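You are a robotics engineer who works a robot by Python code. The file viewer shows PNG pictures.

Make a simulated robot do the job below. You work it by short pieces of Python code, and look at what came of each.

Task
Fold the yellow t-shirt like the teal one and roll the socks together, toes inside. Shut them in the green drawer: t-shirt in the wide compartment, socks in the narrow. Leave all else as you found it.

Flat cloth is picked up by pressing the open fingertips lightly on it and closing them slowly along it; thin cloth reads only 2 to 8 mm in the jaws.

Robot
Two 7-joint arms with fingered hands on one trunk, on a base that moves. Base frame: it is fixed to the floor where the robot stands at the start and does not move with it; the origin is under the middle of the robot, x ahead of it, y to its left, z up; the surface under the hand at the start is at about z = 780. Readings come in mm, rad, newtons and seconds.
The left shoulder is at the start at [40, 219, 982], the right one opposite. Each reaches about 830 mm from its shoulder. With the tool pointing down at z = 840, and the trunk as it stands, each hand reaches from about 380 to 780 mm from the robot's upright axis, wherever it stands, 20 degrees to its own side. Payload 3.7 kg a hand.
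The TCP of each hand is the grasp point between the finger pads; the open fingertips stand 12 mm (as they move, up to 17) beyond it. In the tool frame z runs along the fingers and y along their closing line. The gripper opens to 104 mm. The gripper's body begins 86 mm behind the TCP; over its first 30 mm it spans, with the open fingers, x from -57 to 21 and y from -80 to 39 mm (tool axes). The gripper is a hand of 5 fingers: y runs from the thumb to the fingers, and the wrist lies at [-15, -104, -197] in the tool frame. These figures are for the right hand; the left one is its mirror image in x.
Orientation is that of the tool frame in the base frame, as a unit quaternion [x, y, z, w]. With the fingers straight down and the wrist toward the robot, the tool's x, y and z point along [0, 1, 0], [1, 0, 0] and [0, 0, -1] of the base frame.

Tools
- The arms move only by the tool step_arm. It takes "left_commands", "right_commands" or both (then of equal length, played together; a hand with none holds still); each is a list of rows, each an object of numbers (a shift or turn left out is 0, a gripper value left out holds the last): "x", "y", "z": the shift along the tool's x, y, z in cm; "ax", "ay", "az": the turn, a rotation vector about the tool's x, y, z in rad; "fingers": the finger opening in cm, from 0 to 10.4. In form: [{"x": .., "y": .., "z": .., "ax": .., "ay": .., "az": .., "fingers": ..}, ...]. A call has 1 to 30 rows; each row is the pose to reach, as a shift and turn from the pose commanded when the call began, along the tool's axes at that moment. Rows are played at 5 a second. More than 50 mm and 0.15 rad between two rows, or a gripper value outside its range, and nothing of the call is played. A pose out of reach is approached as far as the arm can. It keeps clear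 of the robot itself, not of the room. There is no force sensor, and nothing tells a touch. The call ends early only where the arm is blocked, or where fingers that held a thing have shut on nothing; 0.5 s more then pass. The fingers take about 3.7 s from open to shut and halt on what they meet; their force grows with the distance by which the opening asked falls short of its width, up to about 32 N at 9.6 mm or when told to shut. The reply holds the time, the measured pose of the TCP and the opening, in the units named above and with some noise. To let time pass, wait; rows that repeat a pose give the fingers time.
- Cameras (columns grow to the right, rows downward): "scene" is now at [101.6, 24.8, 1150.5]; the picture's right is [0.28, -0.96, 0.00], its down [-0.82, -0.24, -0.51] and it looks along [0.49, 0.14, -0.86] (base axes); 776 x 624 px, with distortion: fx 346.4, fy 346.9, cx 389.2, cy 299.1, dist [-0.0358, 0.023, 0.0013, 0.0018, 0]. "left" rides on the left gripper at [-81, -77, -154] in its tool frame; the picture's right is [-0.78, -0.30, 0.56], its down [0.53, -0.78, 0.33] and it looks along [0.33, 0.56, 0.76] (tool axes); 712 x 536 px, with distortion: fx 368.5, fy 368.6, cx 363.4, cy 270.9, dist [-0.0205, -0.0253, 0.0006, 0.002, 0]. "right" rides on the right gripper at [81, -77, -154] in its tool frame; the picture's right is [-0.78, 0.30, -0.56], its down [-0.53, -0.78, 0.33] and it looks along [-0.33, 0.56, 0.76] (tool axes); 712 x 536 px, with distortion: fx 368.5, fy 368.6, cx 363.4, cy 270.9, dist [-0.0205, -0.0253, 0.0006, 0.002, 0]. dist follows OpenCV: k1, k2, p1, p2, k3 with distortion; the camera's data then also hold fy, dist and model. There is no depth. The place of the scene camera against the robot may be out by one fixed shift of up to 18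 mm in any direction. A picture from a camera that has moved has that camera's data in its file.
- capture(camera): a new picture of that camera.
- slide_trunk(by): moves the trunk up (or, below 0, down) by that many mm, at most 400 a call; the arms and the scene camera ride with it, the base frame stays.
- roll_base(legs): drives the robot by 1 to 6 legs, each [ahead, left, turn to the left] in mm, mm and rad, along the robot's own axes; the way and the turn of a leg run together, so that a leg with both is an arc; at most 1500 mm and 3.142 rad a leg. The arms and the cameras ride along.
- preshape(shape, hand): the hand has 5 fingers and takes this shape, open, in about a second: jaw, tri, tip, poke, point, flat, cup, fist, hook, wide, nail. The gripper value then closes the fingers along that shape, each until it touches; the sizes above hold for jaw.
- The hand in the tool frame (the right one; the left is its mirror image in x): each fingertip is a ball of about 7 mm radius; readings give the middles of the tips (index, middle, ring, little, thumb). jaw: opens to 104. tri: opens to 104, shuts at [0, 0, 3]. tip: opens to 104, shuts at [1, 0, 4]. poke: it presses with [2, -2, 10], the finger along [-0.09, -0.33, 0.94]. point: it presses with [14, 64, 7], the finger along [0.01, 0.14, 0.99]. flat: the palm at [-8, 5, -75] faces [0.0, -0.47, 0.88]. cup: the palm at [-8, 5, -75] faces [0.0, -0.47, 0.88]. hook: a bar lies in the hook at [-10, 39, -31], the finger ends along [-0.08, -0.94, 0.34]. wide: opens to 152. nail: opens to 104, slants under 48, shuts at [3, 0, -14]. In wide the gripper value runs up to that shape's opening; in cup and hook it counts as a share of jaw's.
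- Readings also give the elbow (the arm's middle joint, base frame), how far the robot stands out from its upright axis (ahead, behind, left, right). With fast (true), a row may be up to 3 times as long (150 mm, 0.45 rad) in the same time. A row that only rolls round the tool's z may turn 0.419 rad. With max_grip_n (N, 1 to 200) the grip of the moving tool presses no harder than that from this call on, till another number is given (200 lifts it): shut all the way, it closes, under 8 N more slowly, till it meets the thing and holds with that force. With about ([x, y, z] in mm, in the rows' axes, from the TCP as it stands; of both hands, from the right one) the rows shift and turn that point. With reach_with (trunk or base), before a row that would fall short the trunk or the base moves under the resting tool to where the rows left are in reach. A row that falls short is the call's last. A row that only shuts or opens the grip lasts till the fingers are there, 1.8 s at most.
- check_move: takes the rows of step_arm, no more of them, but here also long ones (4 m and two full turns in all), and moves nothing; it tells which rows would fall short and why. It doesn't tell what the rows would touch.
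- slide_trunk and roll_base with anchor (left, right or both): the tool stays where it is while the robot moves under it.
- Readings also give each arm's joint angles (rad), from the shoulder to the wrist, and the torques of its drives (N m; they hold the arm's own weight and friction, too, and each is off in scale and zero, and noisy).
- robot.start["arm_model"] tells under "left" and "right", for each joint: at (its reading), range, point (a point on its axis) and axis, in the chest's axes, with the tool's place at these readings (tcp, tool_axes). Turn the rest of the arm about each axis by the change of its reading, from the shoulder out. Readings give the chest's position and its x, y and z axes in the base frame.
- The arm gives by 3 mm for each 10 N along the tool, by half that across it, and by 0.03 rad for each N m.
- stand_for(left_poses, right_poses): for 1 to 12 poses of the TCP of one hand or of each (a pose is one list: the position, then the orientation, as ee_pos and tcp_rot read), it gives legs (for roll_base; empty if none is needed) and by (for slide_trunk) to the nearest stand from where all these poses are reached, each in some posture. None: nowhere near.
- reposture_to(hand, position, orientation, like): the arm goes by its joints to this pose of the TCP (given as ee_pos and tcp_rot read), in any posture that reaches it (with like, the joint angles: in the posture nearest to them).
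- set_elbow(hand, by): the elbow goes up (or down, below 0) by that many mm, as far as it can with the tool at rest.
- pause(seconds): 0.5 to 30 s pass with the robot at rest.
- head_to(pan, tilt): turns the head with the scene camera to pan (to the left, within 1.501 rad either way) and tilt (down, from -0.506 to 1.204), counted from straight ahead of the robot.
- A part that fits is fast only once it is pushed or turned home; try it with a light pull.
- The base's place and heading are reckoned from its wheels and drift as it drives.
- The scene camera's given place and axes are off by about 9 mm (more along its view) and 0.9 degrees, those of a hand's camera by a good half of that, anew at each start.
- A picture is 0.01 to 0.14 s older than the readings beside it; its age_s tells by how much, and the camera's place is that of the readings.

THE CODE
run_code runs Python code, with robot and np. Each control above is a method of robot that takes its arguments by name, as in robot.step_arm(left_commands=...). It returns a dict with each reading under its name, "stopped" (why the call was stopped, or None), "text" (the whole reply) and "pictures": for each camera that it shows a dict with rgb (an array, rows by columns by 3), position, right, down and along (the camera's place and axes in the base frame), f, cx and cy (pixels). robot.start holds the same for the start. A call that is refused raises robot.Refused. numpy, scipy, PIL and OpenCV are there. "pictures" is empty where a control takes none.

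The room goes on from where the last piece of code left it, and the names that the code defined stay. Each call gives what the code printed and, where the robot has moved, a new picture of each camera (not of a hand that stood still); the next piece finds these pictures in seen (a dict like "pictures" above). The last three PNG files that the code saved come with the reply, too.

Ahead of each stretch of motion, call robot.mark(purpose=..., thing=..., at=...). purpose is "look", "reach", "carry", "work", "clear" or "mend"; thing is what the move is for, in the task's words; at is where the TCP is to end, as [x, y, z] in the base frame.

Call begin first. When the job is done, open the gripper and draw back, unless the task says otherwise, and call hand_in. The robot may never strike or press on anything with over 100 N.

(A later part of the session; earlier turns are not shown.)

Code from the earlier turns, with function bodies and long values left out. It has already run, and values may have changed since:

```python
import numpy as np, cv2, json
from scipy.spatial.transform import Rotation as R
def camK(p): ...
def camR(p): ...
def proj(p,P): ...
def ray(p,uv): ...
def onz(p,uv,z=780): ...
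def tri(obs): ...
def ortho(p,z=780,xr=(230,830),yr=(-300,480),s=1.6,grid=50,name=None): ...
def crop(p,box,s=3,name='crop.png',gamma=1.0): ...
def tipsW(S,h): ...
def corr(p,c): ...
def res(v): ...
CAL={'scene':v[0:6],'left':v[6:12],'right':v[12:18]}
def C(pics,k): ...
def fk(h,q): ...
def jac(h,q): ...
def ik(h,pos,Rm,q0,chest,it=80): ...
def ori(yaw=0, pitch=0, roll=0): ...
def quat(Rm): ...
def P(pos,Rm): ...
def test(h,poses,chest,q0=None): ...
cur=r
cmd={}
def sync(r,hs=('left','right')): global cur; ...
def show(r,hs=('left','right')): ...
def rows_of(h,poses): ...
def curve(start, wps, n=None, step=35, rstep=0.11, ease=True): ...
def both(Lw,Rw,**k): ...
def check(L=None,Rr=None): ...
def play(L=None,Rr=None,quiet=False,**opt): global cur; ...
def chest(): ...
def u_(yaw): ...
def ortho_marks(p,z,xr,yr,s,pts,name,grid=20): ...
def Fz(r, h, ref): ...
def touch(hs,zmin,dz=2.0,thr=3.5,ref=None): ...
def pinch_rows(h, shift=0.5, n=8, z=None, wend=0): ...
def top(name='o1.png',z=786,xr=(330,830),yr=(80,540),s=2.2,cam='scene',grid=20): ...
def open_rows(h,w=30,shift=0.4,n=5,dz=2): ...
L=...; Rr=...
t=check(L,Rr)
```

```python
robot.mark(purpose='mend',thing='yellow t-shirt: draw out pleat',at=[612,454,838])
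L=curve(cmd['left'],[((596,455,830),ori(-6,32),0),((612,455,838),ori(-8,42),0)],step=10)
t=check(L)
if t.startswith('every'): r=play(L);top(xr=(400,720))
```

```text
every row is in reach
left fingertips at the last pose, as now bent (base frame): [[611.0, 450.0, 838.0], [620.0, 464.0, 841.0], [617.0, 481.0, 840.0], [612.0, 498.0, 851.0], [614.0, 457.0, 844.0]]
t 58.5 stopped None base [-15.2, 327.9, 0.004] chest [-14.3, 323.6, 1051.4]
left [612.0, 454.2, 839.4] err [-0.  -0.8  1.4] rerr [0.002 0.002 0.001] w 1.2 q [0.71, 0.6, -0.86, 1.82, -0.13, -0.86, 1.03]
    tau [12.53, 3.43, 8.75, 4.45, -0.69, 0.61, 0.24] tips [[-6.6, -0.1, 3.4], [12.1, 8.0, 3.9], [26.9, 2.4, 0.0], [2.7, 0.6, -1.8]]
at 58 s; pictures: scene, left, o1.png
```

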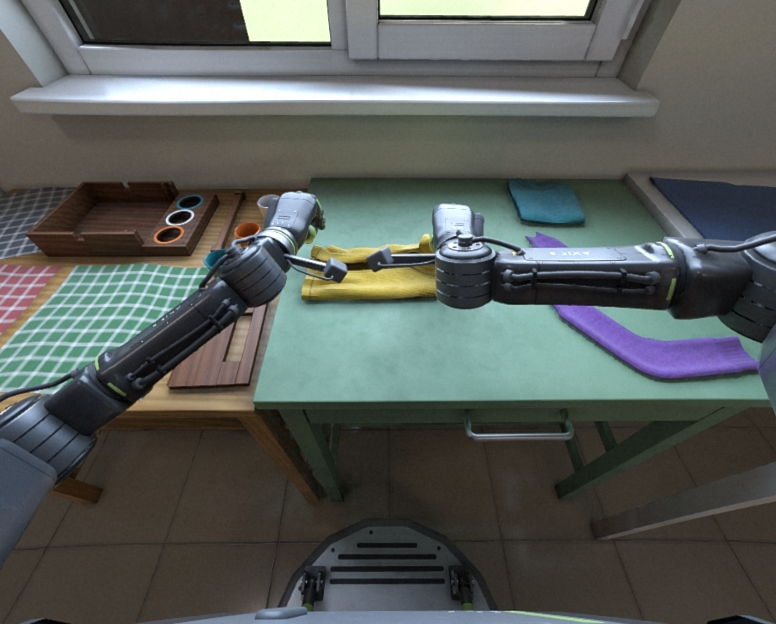

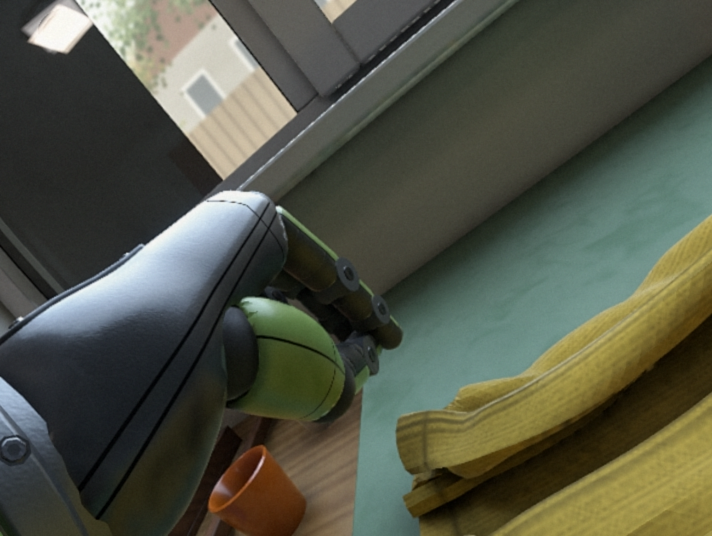

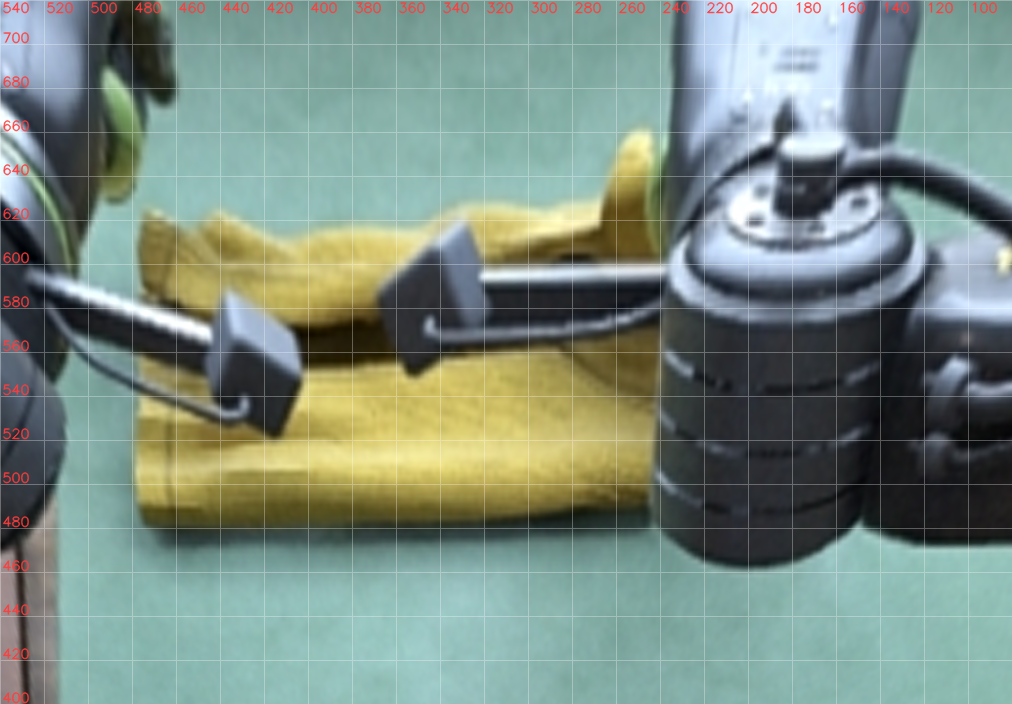

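```python
robot.mark(purpose='work',thing='yellow t-shirt: lay far sleeve down',at=[543,236,813])
Rr=curve(cmd['right'],[((548,237,826),ori(-8,33),0),((542,236,813),ori(-10,35),0)],step=8)
L=curve(cmd['left'],[((612,462,858),ori(-8,20),40)],n=len(Rr))
p,Rm,w=Rr[-1]
b=[(p+Rm[:,1]*14*i/4,Rm,30*i/4) for i in range(1,5)]
b+=curve(b[-1],[((535,236,818),ori(-8,18),30),((505,238,815),ori(-4,3),30),((485,238,820),ori(0,0),30),((480,225,860),ori(0,0),30)],step=12)
a=[L[-1]]*len(b)
t=check(L+a,Rr+b)
if t.startswith('every'): r=play(L+a,Rr+b);top(xr=(400,720))
```

```text
every row is in reach
left fingertips at the last pose, as now bent (base frame): [[611.0, 455.0, 856.0], [621.0, 472.0, 858.0], [618.0, 488.0, 860.0], [618.0, 504.0, 872.0], [612.0, 465.0, 861.0]]
right fingertips at the last pose, as now bent (base frame): [[490.0, 231.0, 856.0], [486.0, 214.0, 857.0], [482.0, 197.0, 860.0], [484.0, 183.0, 872.0], [480.0, 226.0, 861.0]]
t 63.4 stopped None base [-15.2, 327.9, 0.004] chest [-14.2, 323.4, 1048.8]
left [611.3, 461.2, 859.0] err [-0.7 -0.8  1. ] rerr [-0.001  0.002  0.001] w 41.2 q [1.02, 0.58, -0.92, 1.72, 0.46, -1.18, 0.78]
    tau [14.55, 1.33, 9.08, 3.3, -0.6, 0.83, 0.14] tips [[-5.9, 26.9, 4.1], [11.1, 27.4, 3.5], [27.4, 26.6, -0.3], [0.8, -28.1, 2.5]]
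right [479.4, 225.0, 859.8] err [-0.6  0.  -0.2] rerr [-0.003  0.006  0.001] w 28.8 q [1.55, 0.65, -1.52, 2.0, 0.95, -1.48, 1.36]
    tau [13.16, -1.33, 6.88, 0.1, -0.59, 0.24, -0.05] tips [[5.8, 22.0, 4.8], [-11.2, 22.3, 3.6], [-28.2, 22.7, -0.1], [0.0, -22.4, 2.6]]
at 63 s; pictures: scene, right, left, o1.png
```

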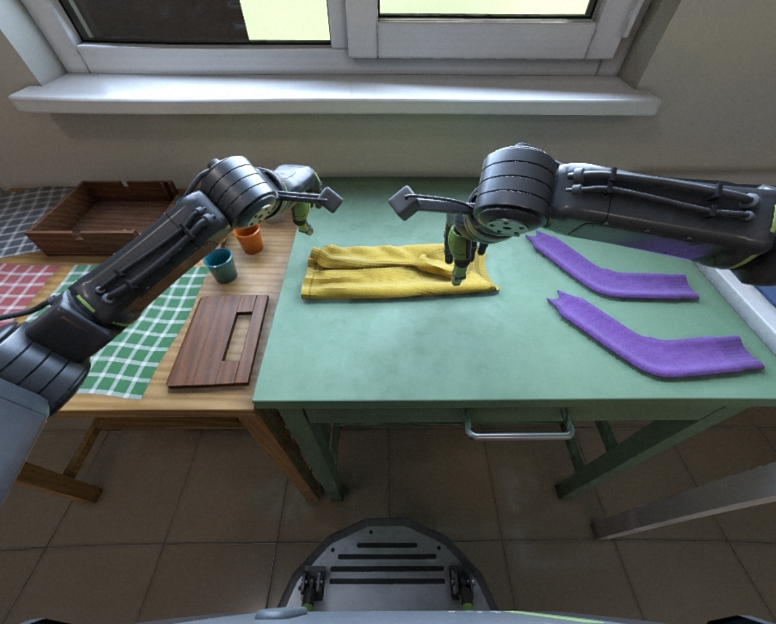

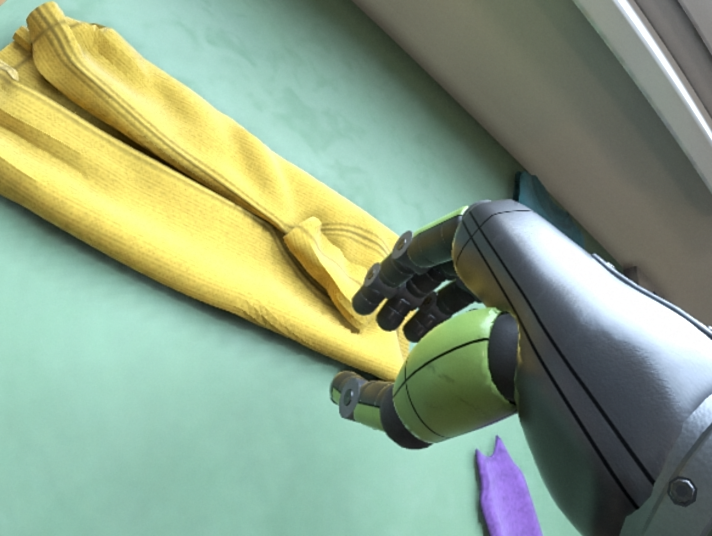

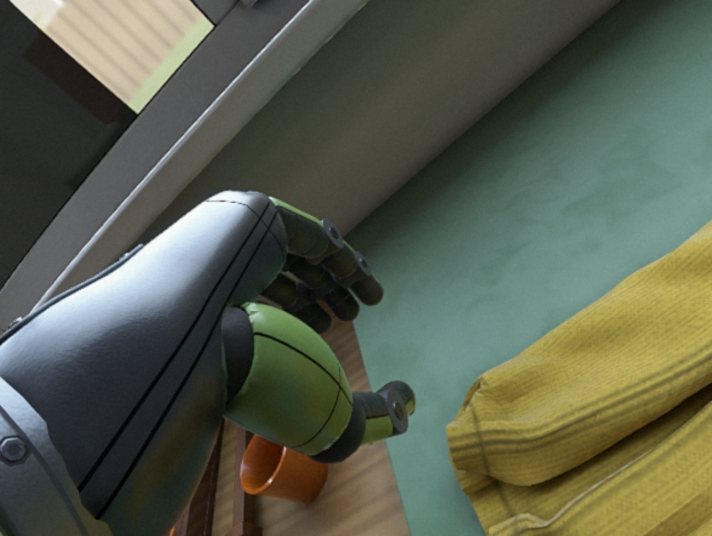

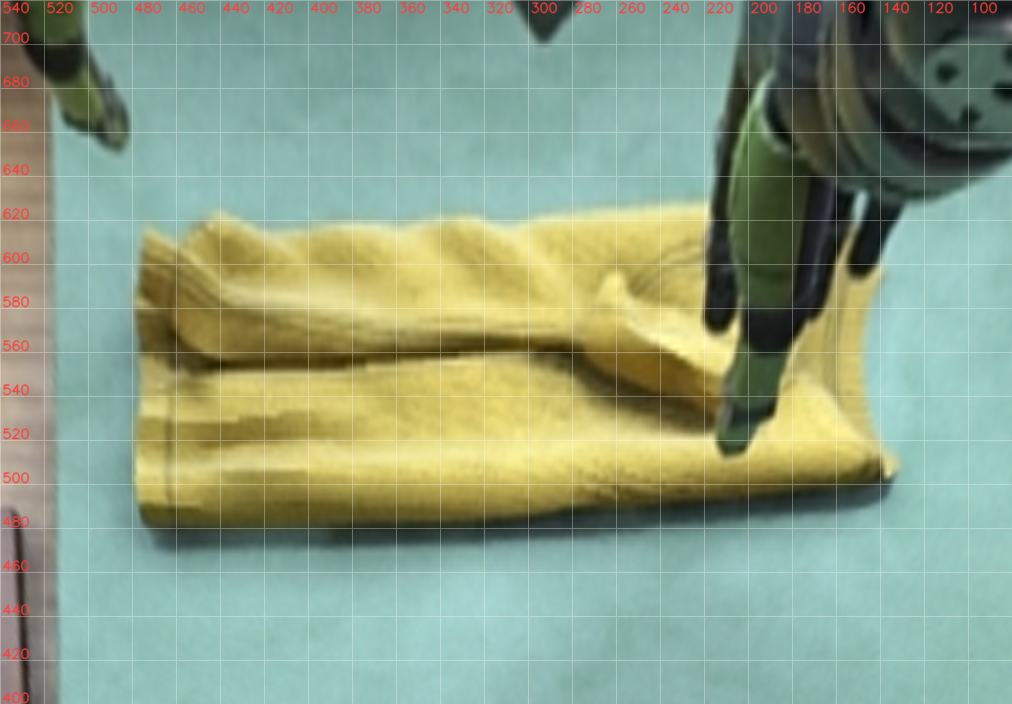

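```python
crop(seen['right'],(0,0,200,160),6,'c1.png',1.3)
crop(seen['right'],(230,170,450,400),5,'c2.png',1.3)
crop(seen['left'],(420,300,660,536),4,'c3.png',0.8)
print(tri([(C(seen,'right'),(52,2)),(C(seen,'left'),(447,428)),(C(seen,'scene'),(312,248))]))
print(tri([(C(seen,'right'),(316,218)),(C(seen,'scene'),(422,255))]))
```

```text
(array([575.6, 462. , 817.6]), [2.3, 5.2, 3.0])
(array([566.5, 265.9, 808.6]), [0.3, 0.3])
at 63 s; pictures: c1.png, c2.png, c3.png
```

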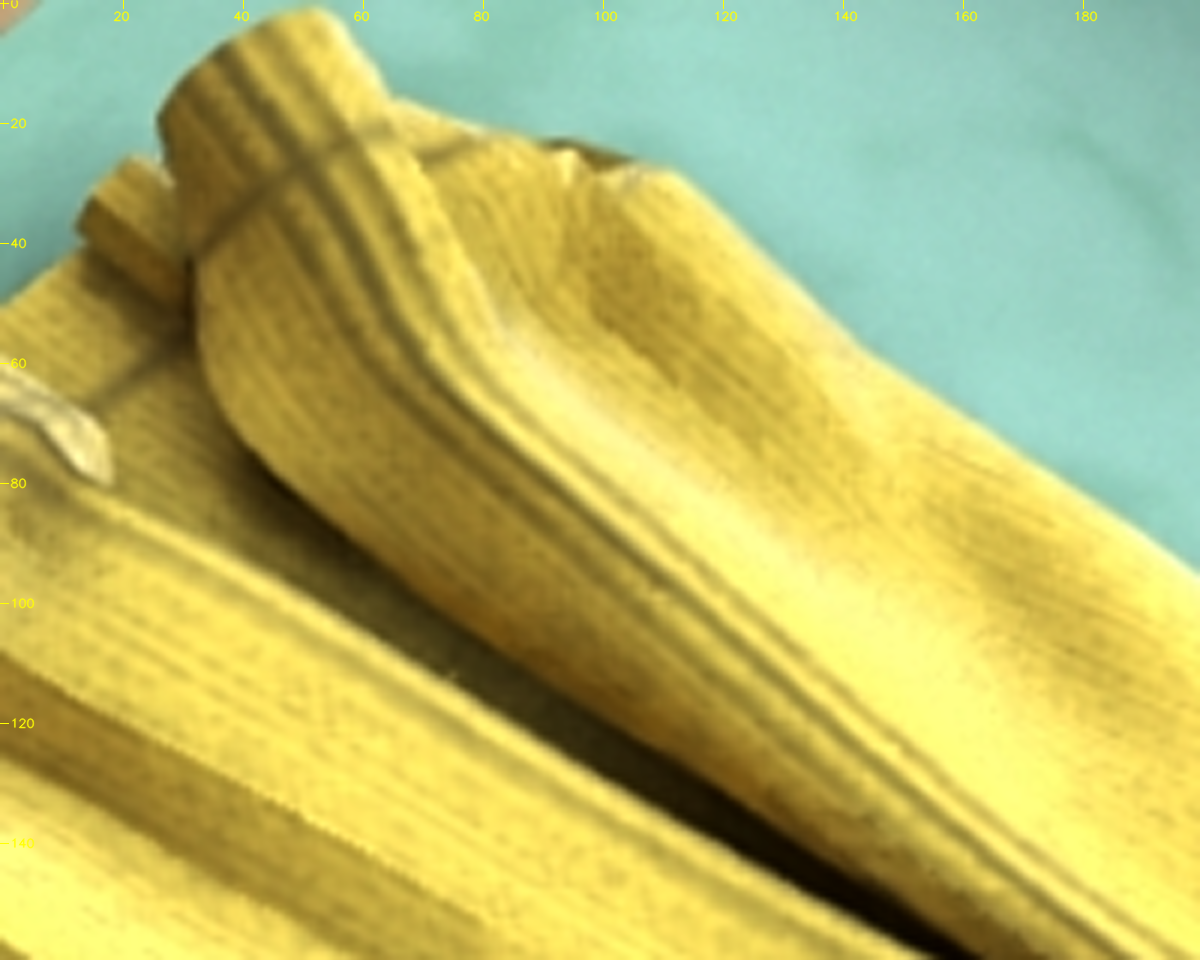

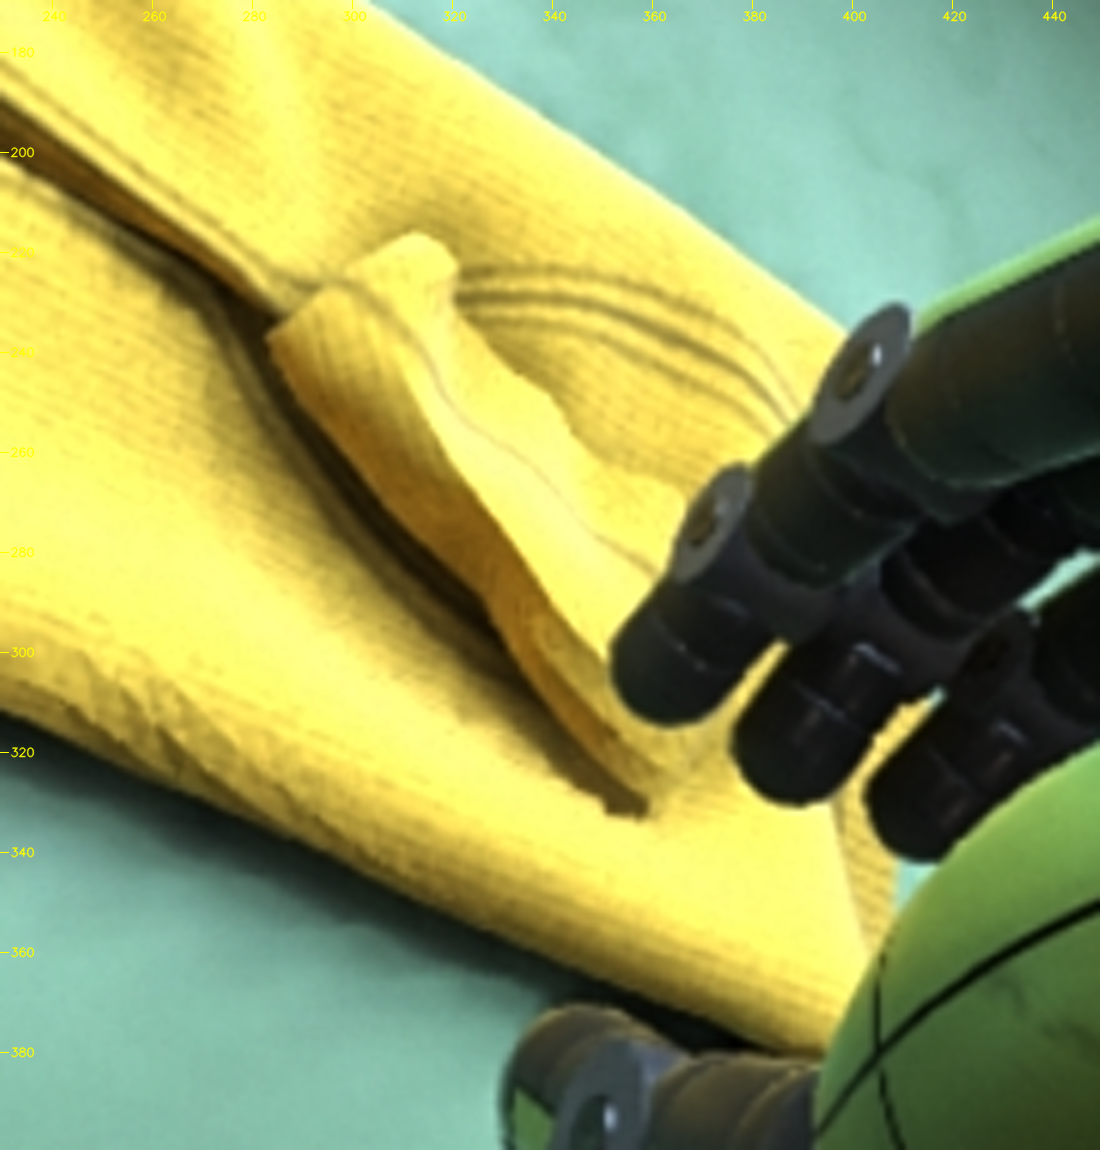

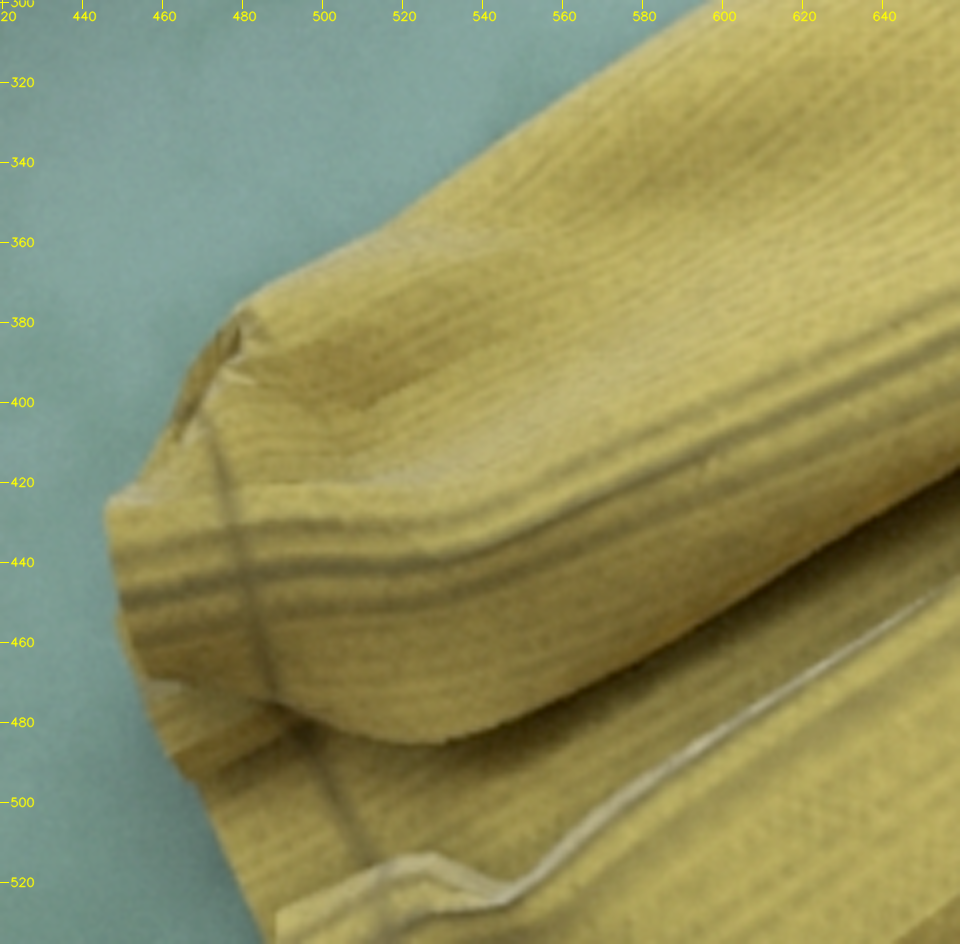

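```python
robot.mark(purpose='work',thing='yellow t-shirt: pat flat',at=[548,243,799])
ref=cur
L,Rr=both([((586,450,835),ori(-5,3),16),((582,448,797),ori(0),14)],[((535,240,845),ori(12),16),((548,243,800),ori(20),14)],step=12)
t=check(L,Rr)
if t.startswith('every'): r=play(L,Rr);print(Fz(r,'left',ref),Fz(r,'right',ref));top(xr=(400,720))
```

```text
every row is in reach
left fingertips at the last pose, as now bent (base frame): [[608.0, 442.0, 794.0], [608.0, 459.0, 794.0], [608.0, 476.0, 798.0], [611.0, 491.0, 810.0], [553.0, 448.0, 795.0]]
right fingertips at the last pose, as now bent (base frame): [[566.0, 256.0, 796.0], [572.0, 240.0, 796.0], [578.0, 225.0, 800.0], [585.0, 211.0, 812.0], [526.0, 235.0, 797.0]]
t 66.1 stopped None base [-15.2, 327.9, 0.004] chest [-14.1, 323.3, 1050.7]
left [581.4, 447.5, 798.7] err [-0.6 -0.5  1.7] rerr [-0.001 -0.004 -0.003] w 12.8 q [1.05, 0.46, -0.97, 1.56, 0.6, -1.44, 0.83]
    tau [15.55, 1.35, 8.02, 3.31, -0.45, 0.56, 0.13] tips [[-5.6, 13.7, 3.8], [10.3, 14.3, 3.5], [26.4, 15.5, 0.5], [-0.4, -15.1, 2.8]]
right [547.1, 243.3, 800.7] err [-0.9  0.3  0.7] rerr [-0.004  0.001  0.002] w 14.8 q [1.44, 0.59, -1.56, 1.67, 0.98, -1.06, 0.87]
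    tau [13.54, -0.16, 6.8, 0.87, -0.4, 0.42, 0.01] tips [[5.8, 13.4, 4.0], [-11.2, 13.7, 3.1], [-28.9, 14.7, 0.4], [0.3, -15.2, 3.1]]
[ 0.9 -0.2 -0.8] [ 3.8  2.5 -2.5]
at 66 s; pictures: scene, right, left, o1.png
```

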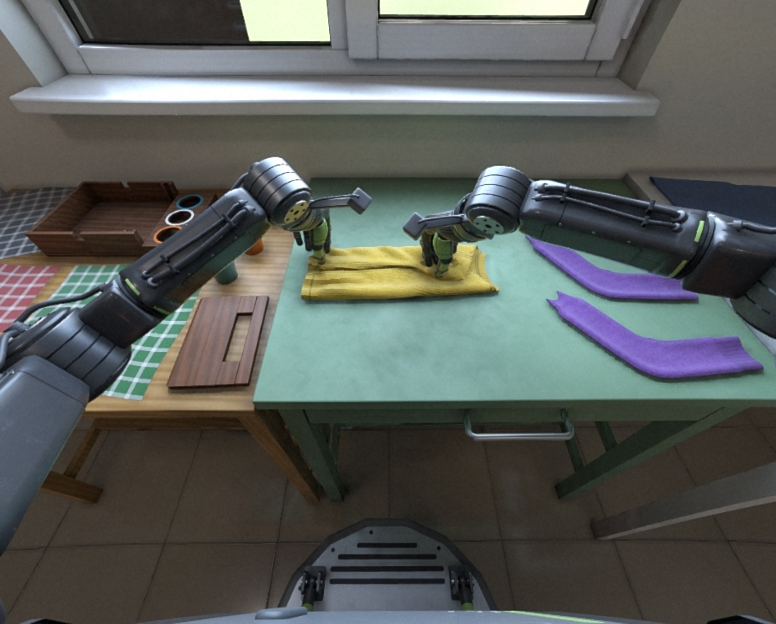

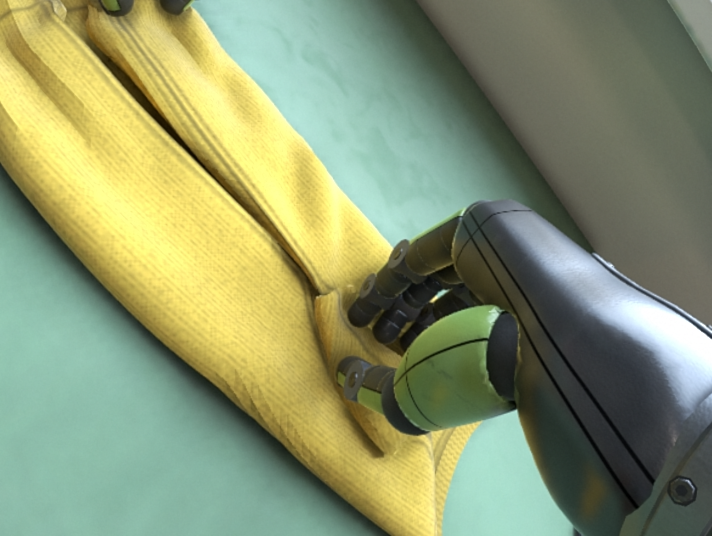

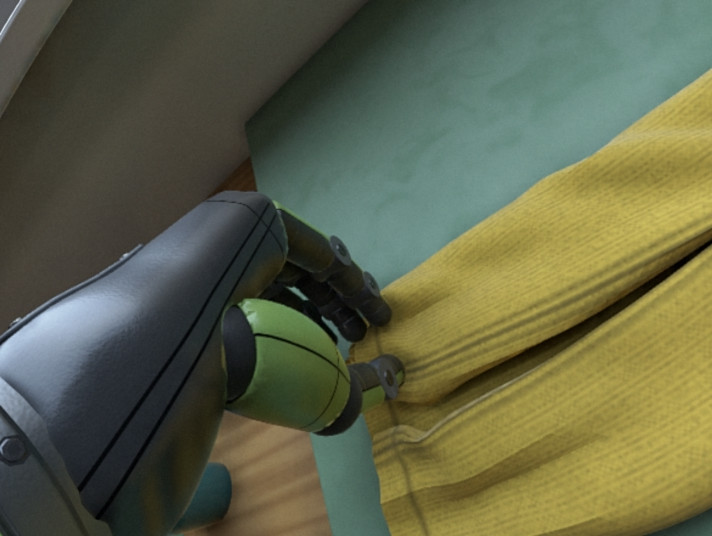

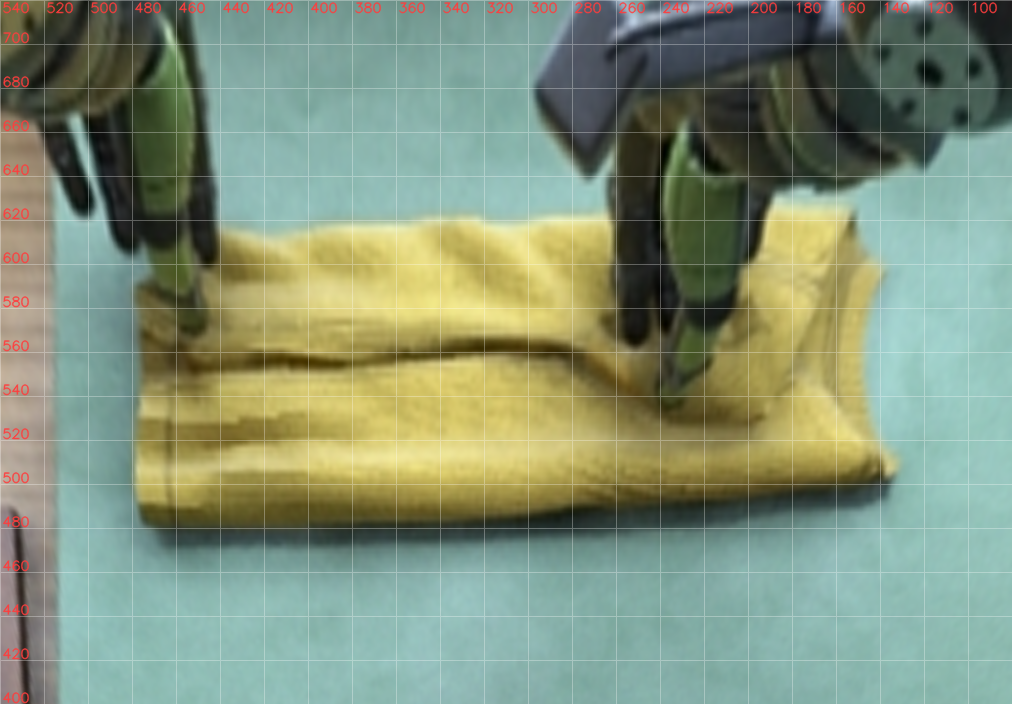

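```python
robot.mark(purpose='work',thing='yellow t-shirt: draw strip nearer',at=[470,228,796])
pl=cmd['left'][0]-[0,0,4];pr=cmd['right'][0]-[0,0,4.5]
a=[(pl,ori(0),14)]*2;b=[(pr,ori(20),14)]*2;n=8
for i in range(1,n+1):
    u=i/n;u=3*u*u-2*u**3
    Q=R.from_euler('z',-2.6*u,degrees=True).as_matrix();c=pl+np.array([-68,-14,0])*u
    a.append((c,Q@ori(0),14));b.append((c+Q@(pr-pl),Q@ori(20),14))
r=play(a,b);top(xr=(330,650),yr=(40,520));
```

```text
t 68.6 stopped None base [-15.2, 327.9, 0.004] chest [-14.7, 323.4, 1050.4]
left [514.1, 433.3, 795.7] err [ 0.1 -0.7  2.7] rerr [0. 0. 0.] w 12.8 q [0.97, 0.53, -0.98, 1.84, 0.57, -1.56, 0.93]
    tau [12.61, 0.49, 6.9, 2.45, -0.05, 0.09, 0.09] tips [[-5.6, 13.7, 3.8], [10.3, 14.3, 3.5], [26.4, 15.5, 0.5], [-0.4, -15.1, 2.8]]
right [471.2, 231.5, 798.8] err [0.5 0.7 3.3] rerr [ 0.004 -0.001  0.002] w 14.8 q [1.42, 0.72, -1.57, 2.0, 0.86, -1.19, 1.1]
    tau [10.16, -0.66, 4.63, 0.74, 0.26, 0.02, -0.07] tips [[5.8, 13.4, 4.0], [-11.5, 13.8, 4.5], [-28.0, 14.8, 0.5], [0.3, -15.2, 3.1]]
at 69 s; pictures: scene, right, left, o1.png
```

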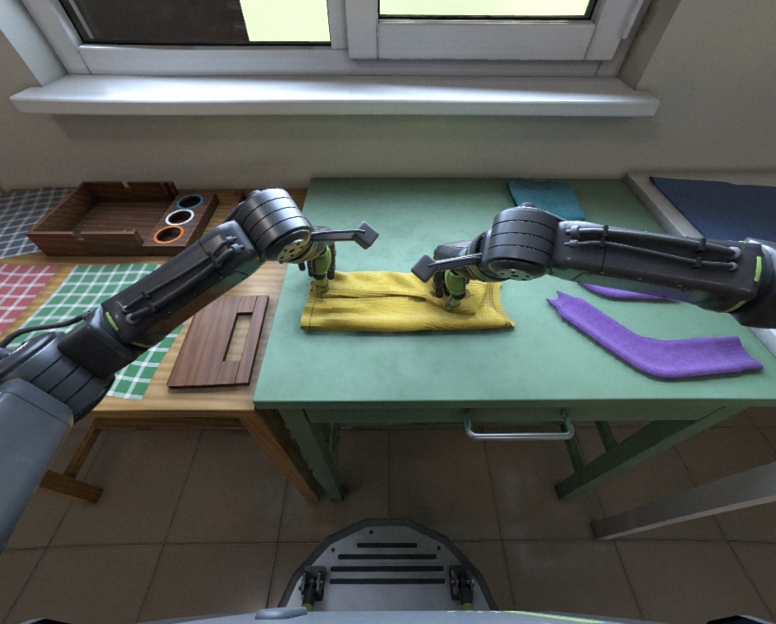

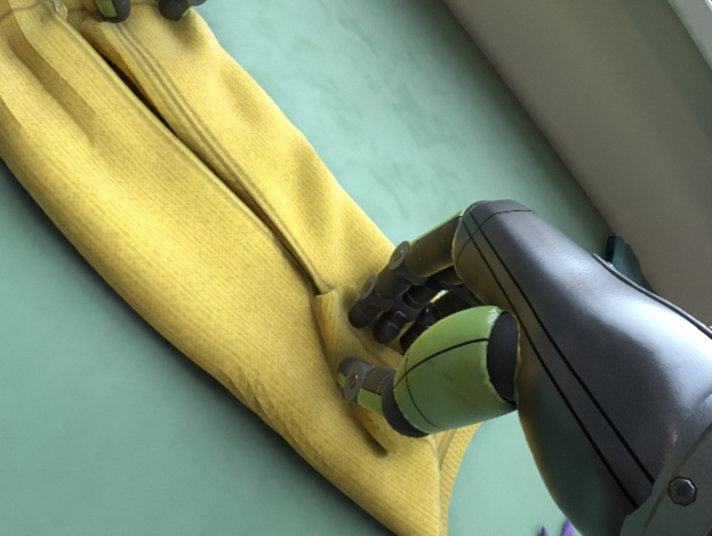

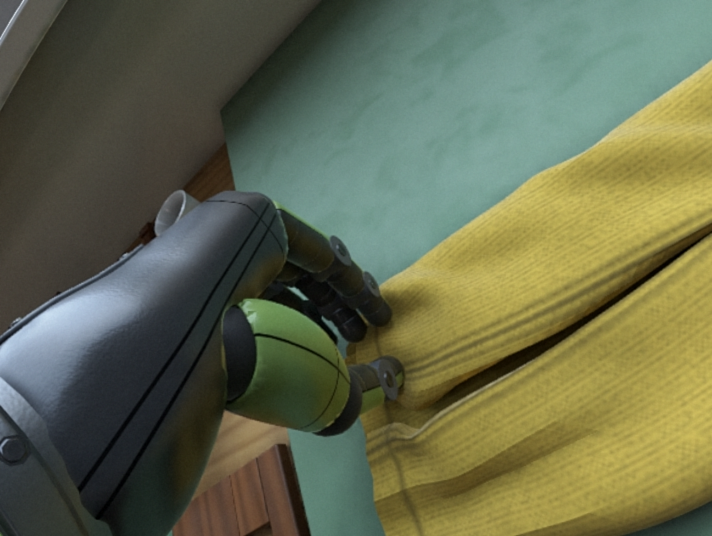

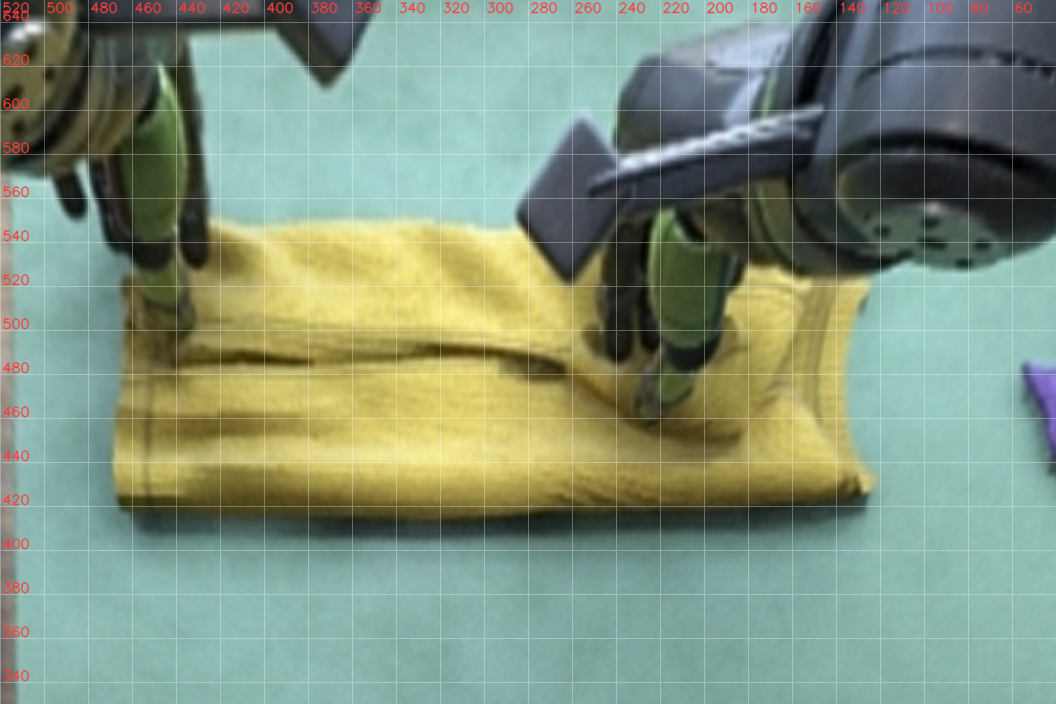

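```python
print(ori(0,0,15)[:,2])
oL=ori(-8,2,-15)
print('left tips',(oL@np.array([[-6,50,4],[11,50,4],[28,50,0],[0,-50,3]]).T).T.round(1))
gR=np.array([471,165,0])
robot.mark(purpose='reach',thing='yellow t-shirt, collar',at=[471,165,793])
L,Rr=both([((512,432,818),ori(0),25),((495,380,835),ori(-5,1,-8),70),((480,324,815),oL,84)],[((471,228,822),ori(22),20),((471,190,832),ori(58),40),((gR[0],gR[1],812),ori(88),40)],step=22)
t=check(L,Rr)
```

```text
[ 0.     0.259 -0.966]
left tips [[ 48.6 -13.7  -0.6]
 [ 51.    2.5  -5. ]
 [ 53.5  19.8  -5.5]
 [-49.5   6.2  -4.6]]
every row is in reach
left fingertips at the last pose, as now bent (base frame): [[492.0, 315.0, 814.0], [495.0, 331.0, 810.0], [498.0, 347.0, 809.0], [502.0, 366.0, 817.0], [465.0, 325.0, 813.0]]
right fingertips at the last pose, as now bent (base frame): [[465.0, 179.0, 808.0], [482.0, 179.0, 808.0], [498.0, 179.0, 812.0], [513.0, 181.0, 824.0], [470.0, 150.0, 809.0]]
at 69 s; pictures: scene
```

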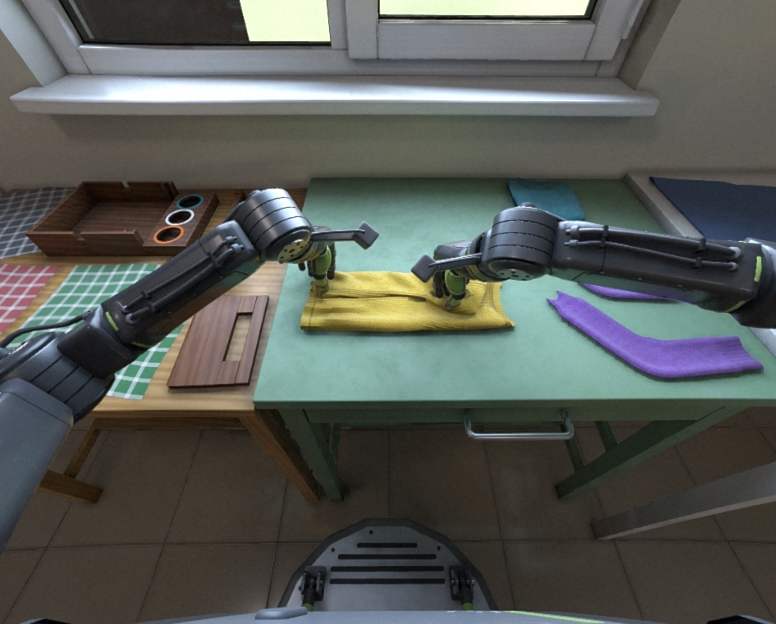

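```python
r=play(L,Rr)
def cap(cam): return corr(robot.capture(camera=cam)['pictures'][cam],CAL[cam])
b=ortho_marks(cap('right'),786,(400,570),(100,260),4,tipsW(cur,'right'),'o1.png')
```

```text
t 72.6 stopped None base [-15.2, 327.9, 0.004] chest [-14.4, 322.4, 1050.4]
left [479.4, 324.1, 816.1] err [-0.6  0.1  1.1] rerr [ 0.004 -0.002  0.   ] w 86.4 q [0.92, 0.39, -0.95, 1.92, 0.58, -1.48, 1.06]
    tau [13.23, -0.28, 8.28, 3.66, -0.41, 0.82, 0.09] tips [[-6.3, 50.1, 3.5], [10.8, 49.2, 4.2], [27.2, 49.9, -0.1], [0.0, -50.2, 2.6]]
right [470.0, 164.8, 812.2] err [-1.  -0.2  0.2] rerr [ 0.006  0.006 -0.001] w 40.0 q [1.37, 0.84, -1.41, 1.57, 1.94, -1.15, -0.92]
    tau [12.76, 0.31, 7.25, 1.02, 0.57, 0.6, -0.02] tips [[6.1, 27.4, 3.7], [-10.8, 25.8, 3.5], [-28.6, 28.2, -0.1], [0.2, -28.3, 3.1]]
at 73 s; pictures: scene, right, left, o1.png
```

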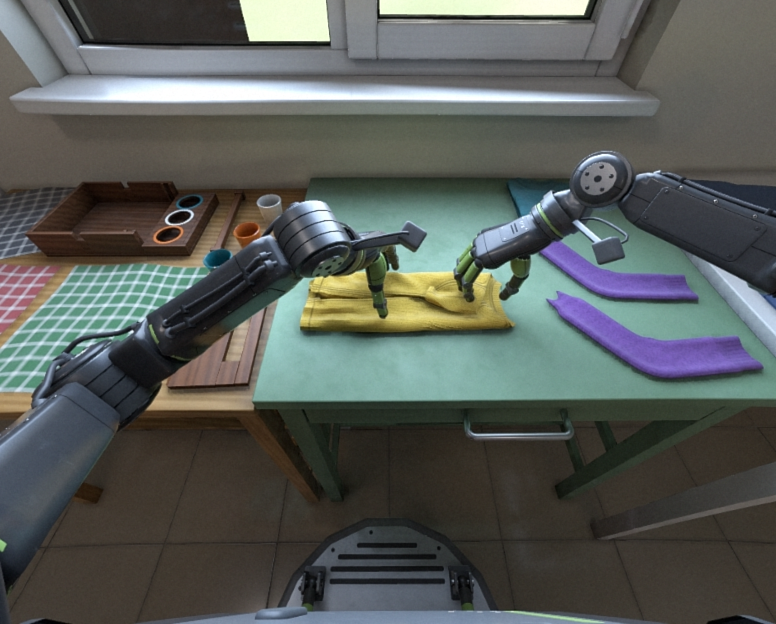

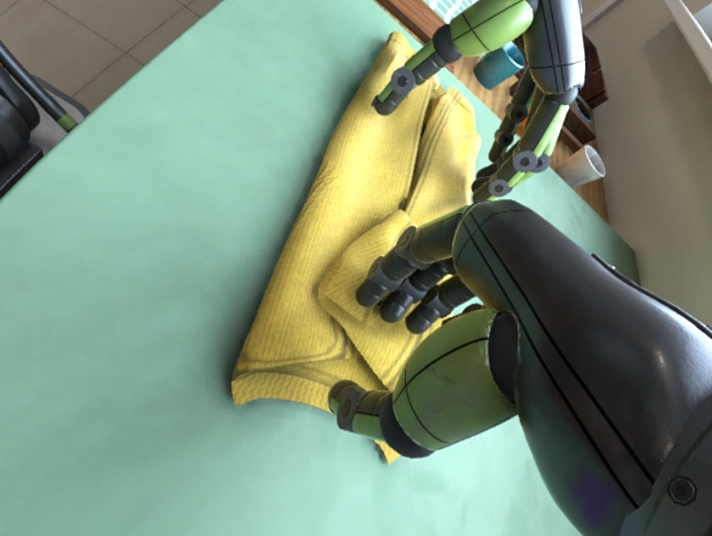

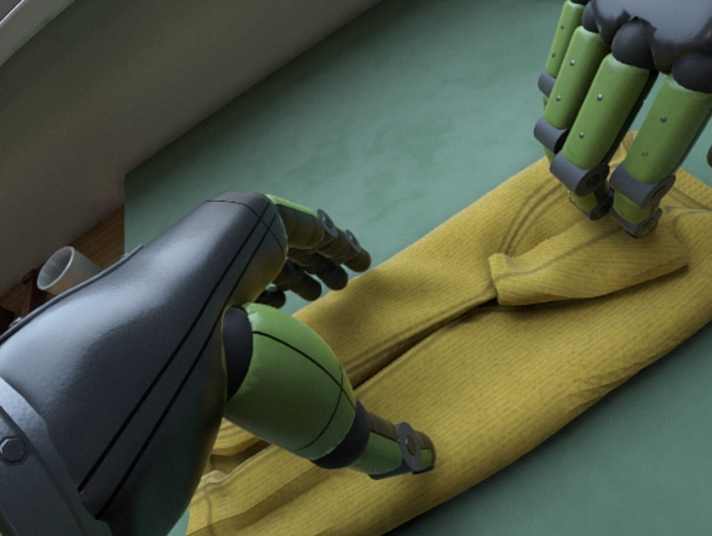

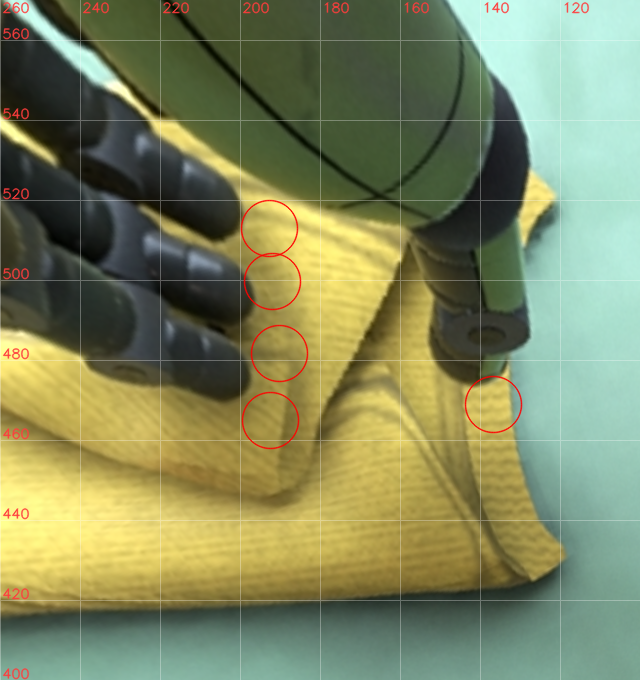

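```python
ref=cur
L,Rr=both([((480,324,793),oL,84)],[((474,164,792.5),ori(89,5),40)],step=5)
r=play(L,Rr);print(Fz(r,'left',ref),Fz(r,'right',ref))
robot.mark(purpose='work',thing='yellow t-shirt: pinch collar',at=[474,176,793])
r=play(None,pinch_rows('right',0.35,n=9))
```

```text
t 74.3 stopped None base [-15.3, 327.9, 0.004] chest [-15.5, 322.7, 1050.5]
left [479.8, 324.3, 795.2] err [-0.2  0.3  2.2] rerr [ 0.001 -0.002  0.   ] w 78.0 q [0.87, 0.39, -0.97, 1.9, 0.55, -1.43, 1.06]
    tau [12.17, -0.68, 6.15, 2.94, -0.32, 0.37, 0.0] tips [[-6.1, 46.4, 4.1], [10.9, 46.1, 3.9], [28.1, 42.1, 0.3], [-0.7, -43.7, 3.4]]
right [472.8, 164.3, 796.1] err [-1.2  0.3  3.6] rerr [ 0.005  0.003 -0.   ] w 40.0 q [1.29, 0.85, -1.37, 1.52, 2.01, -1.12, -1.05]
    tau [9.96, 0.54, 4.82, 0.21, -0.21, 0.45, -0.16] tips [[6.1, 27.4, 3.7], [-11.4, 26.4, 3.2], [-28.6, 28.2, -0.1], [0.2, -28.3, 3.1]]
[-0.6  1.9  4. ] [-1.1  0.1  6.9]
t 77.0 stopped None base [-15.2, 327.9, 0.004] chest [-15.5, 322.6, 1050.1]
right [474.8, 176.5, 797.9] err [0.6 0.3 5.4] rerr [0.011 0.001 0.003] w 0.0 q [1.31, 0.83, -1.4, 1.52, 2.02, -1.1, -1.03]
    tau [9.25, -0.03, 3.36, 1.05, -0.13, -0.03, -0.07] tips [[7.2, 6.9, 4.9], [-11.2, 4.1, 4.4], [-28.0, 0.1, 1.2], [-0.7, 1.7, 1.0]]
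at 77 s; pictures: scene, right, left
```

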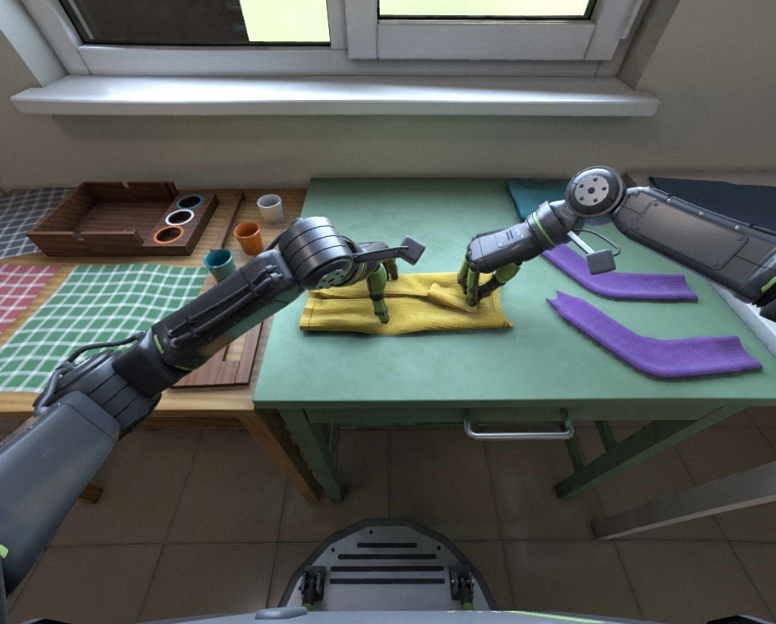

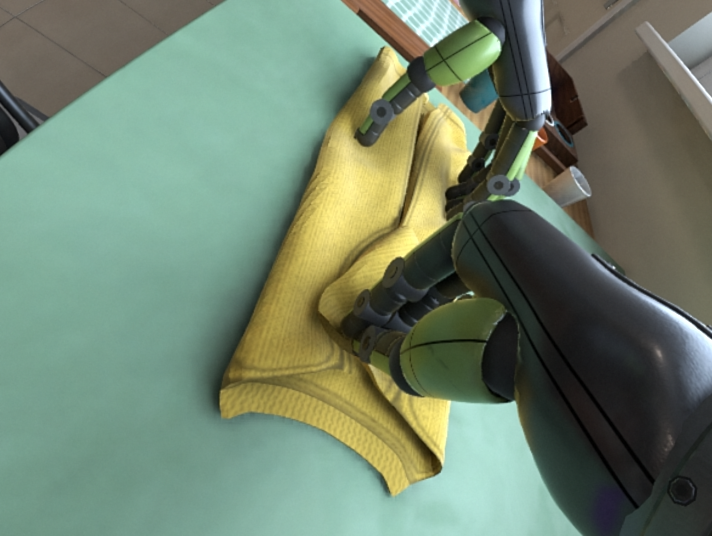

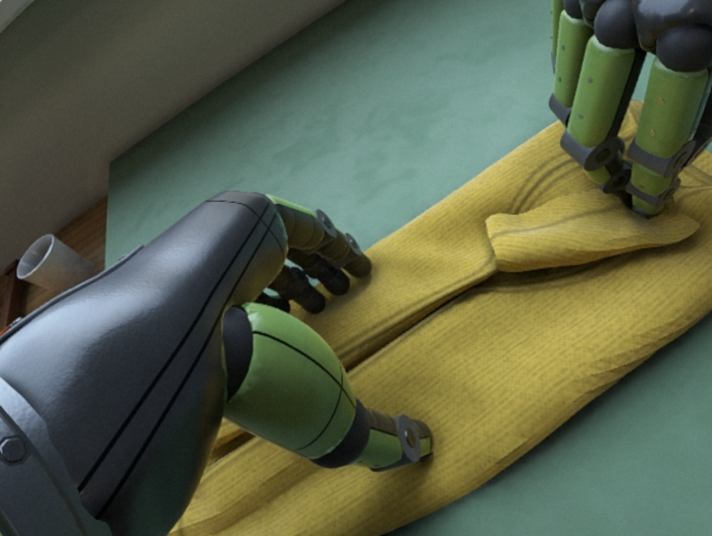

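```python
robot.mark(purpose='mend',thing='yellow t-shirt: pinch collar anew',at=[474,178,795])
def lean_pose(F,w,yaw,dz=9,pmax=25):
    gap=w+15;p=min(pmax,np.degrees(np.arcsin(min(1,dz/gap))));Rm=ori(yaw,p)
    return (np.array(F,float)-Rm@np.array([0,w/2+7,4.2]),Rm,w)
e=lean_pose((474,186,794),36,89)
Rr=curve(cmd['right'],[((474,172,804),ori(89,7),18),(e[0]+[0,0,9],e[1],36)],n=6)+[(e[0]+[0,0,9],e[1],36)]+[(e[0]+[0,0,4],e[1],36),e,e]
r=play(None,Rr);print(Fz(r,'right',ref),tipsW(r,'right'))
```

```text
t 79.2 stopped None base [-15.2, 327.9, 0.004] chest [-15.4, 322.5, 1050.1]
right [472.7, 159.7, 797.6] err [-0.9 -1.   3.9] rerr [0.003 0.001 0.002] w 34.4 q [1.25, 0.88, -1.34, 1.5, 2.1, -1.11, -1.14]
    tau [10.38, 0.17, 4.25, 0.81, 0.23, 0.21, 0.01] tips [[5.4, 24.9, 3.9], [-11.3, 25.6, 3.4], [-28.1, 24.8, -0.3], [0.3, -24.9, 2.7]]
[ 1.  -0.3  5.8] [[467.703 184.979 798.234]
 [484.411 185.311 798.828]
 [501.191 183.594 802.3  ]
 [516.324 184.457 814.067]
 [472.007 135.695 790.481]]
at 79 s; pictures: scene, right
```

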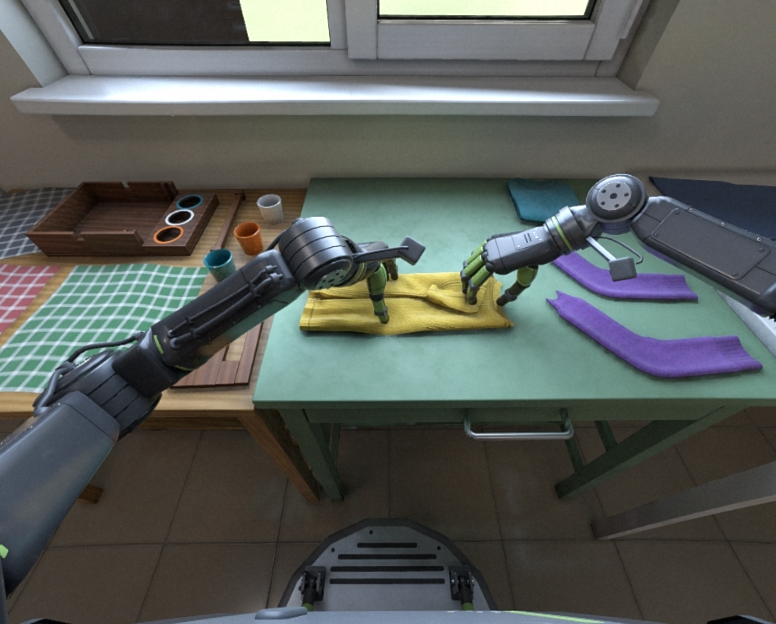

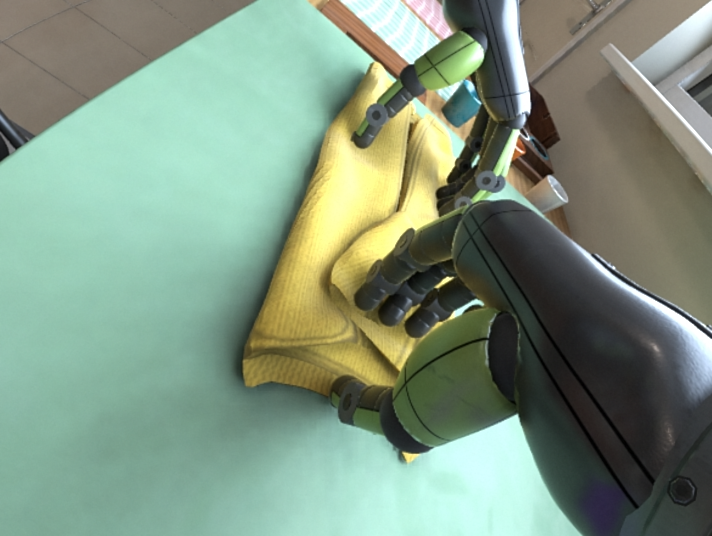

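```python
Rr=[lean_pose((474,186,794.5),w,89) for w in (32,28,24,20,16,13)]
r=play(None,Rr);print(Fz(r,'right',ref),tipsW(r,'right'))
```

```text
t 80.9 stopped None base [-15.2, 327.9, 0.004] chest [-14.8, 322.5, 1050.1]
right [473.0, 171.3, 794.7] err [-0.8 -0.6  0.6] rerr [0.004 0.002 0.004] w 11.2 q [1.15, 0.88, -1.26, 1.46, 2.22, -1.08, -1.27]
    tau [11.48, 1.36, 6.19, 1.13, 0.6, 0.36, -0.06] tips [[6.2, 11.2, 2.6], [-10.2, 9.6, 2.3], [-28.5, 9.8, 0.6], [1.7, 0.6, -2.3]]
[2.3 1.9 1.3] [[466.961 182.821 795.902]
 [483.337 180.984 795.627]
 [501.634 180.367 797.257]
 [514.825 177.53  809.85 ]
 [471.303 171.142 797.074]]
at 81 s; pictures: scene, right
```

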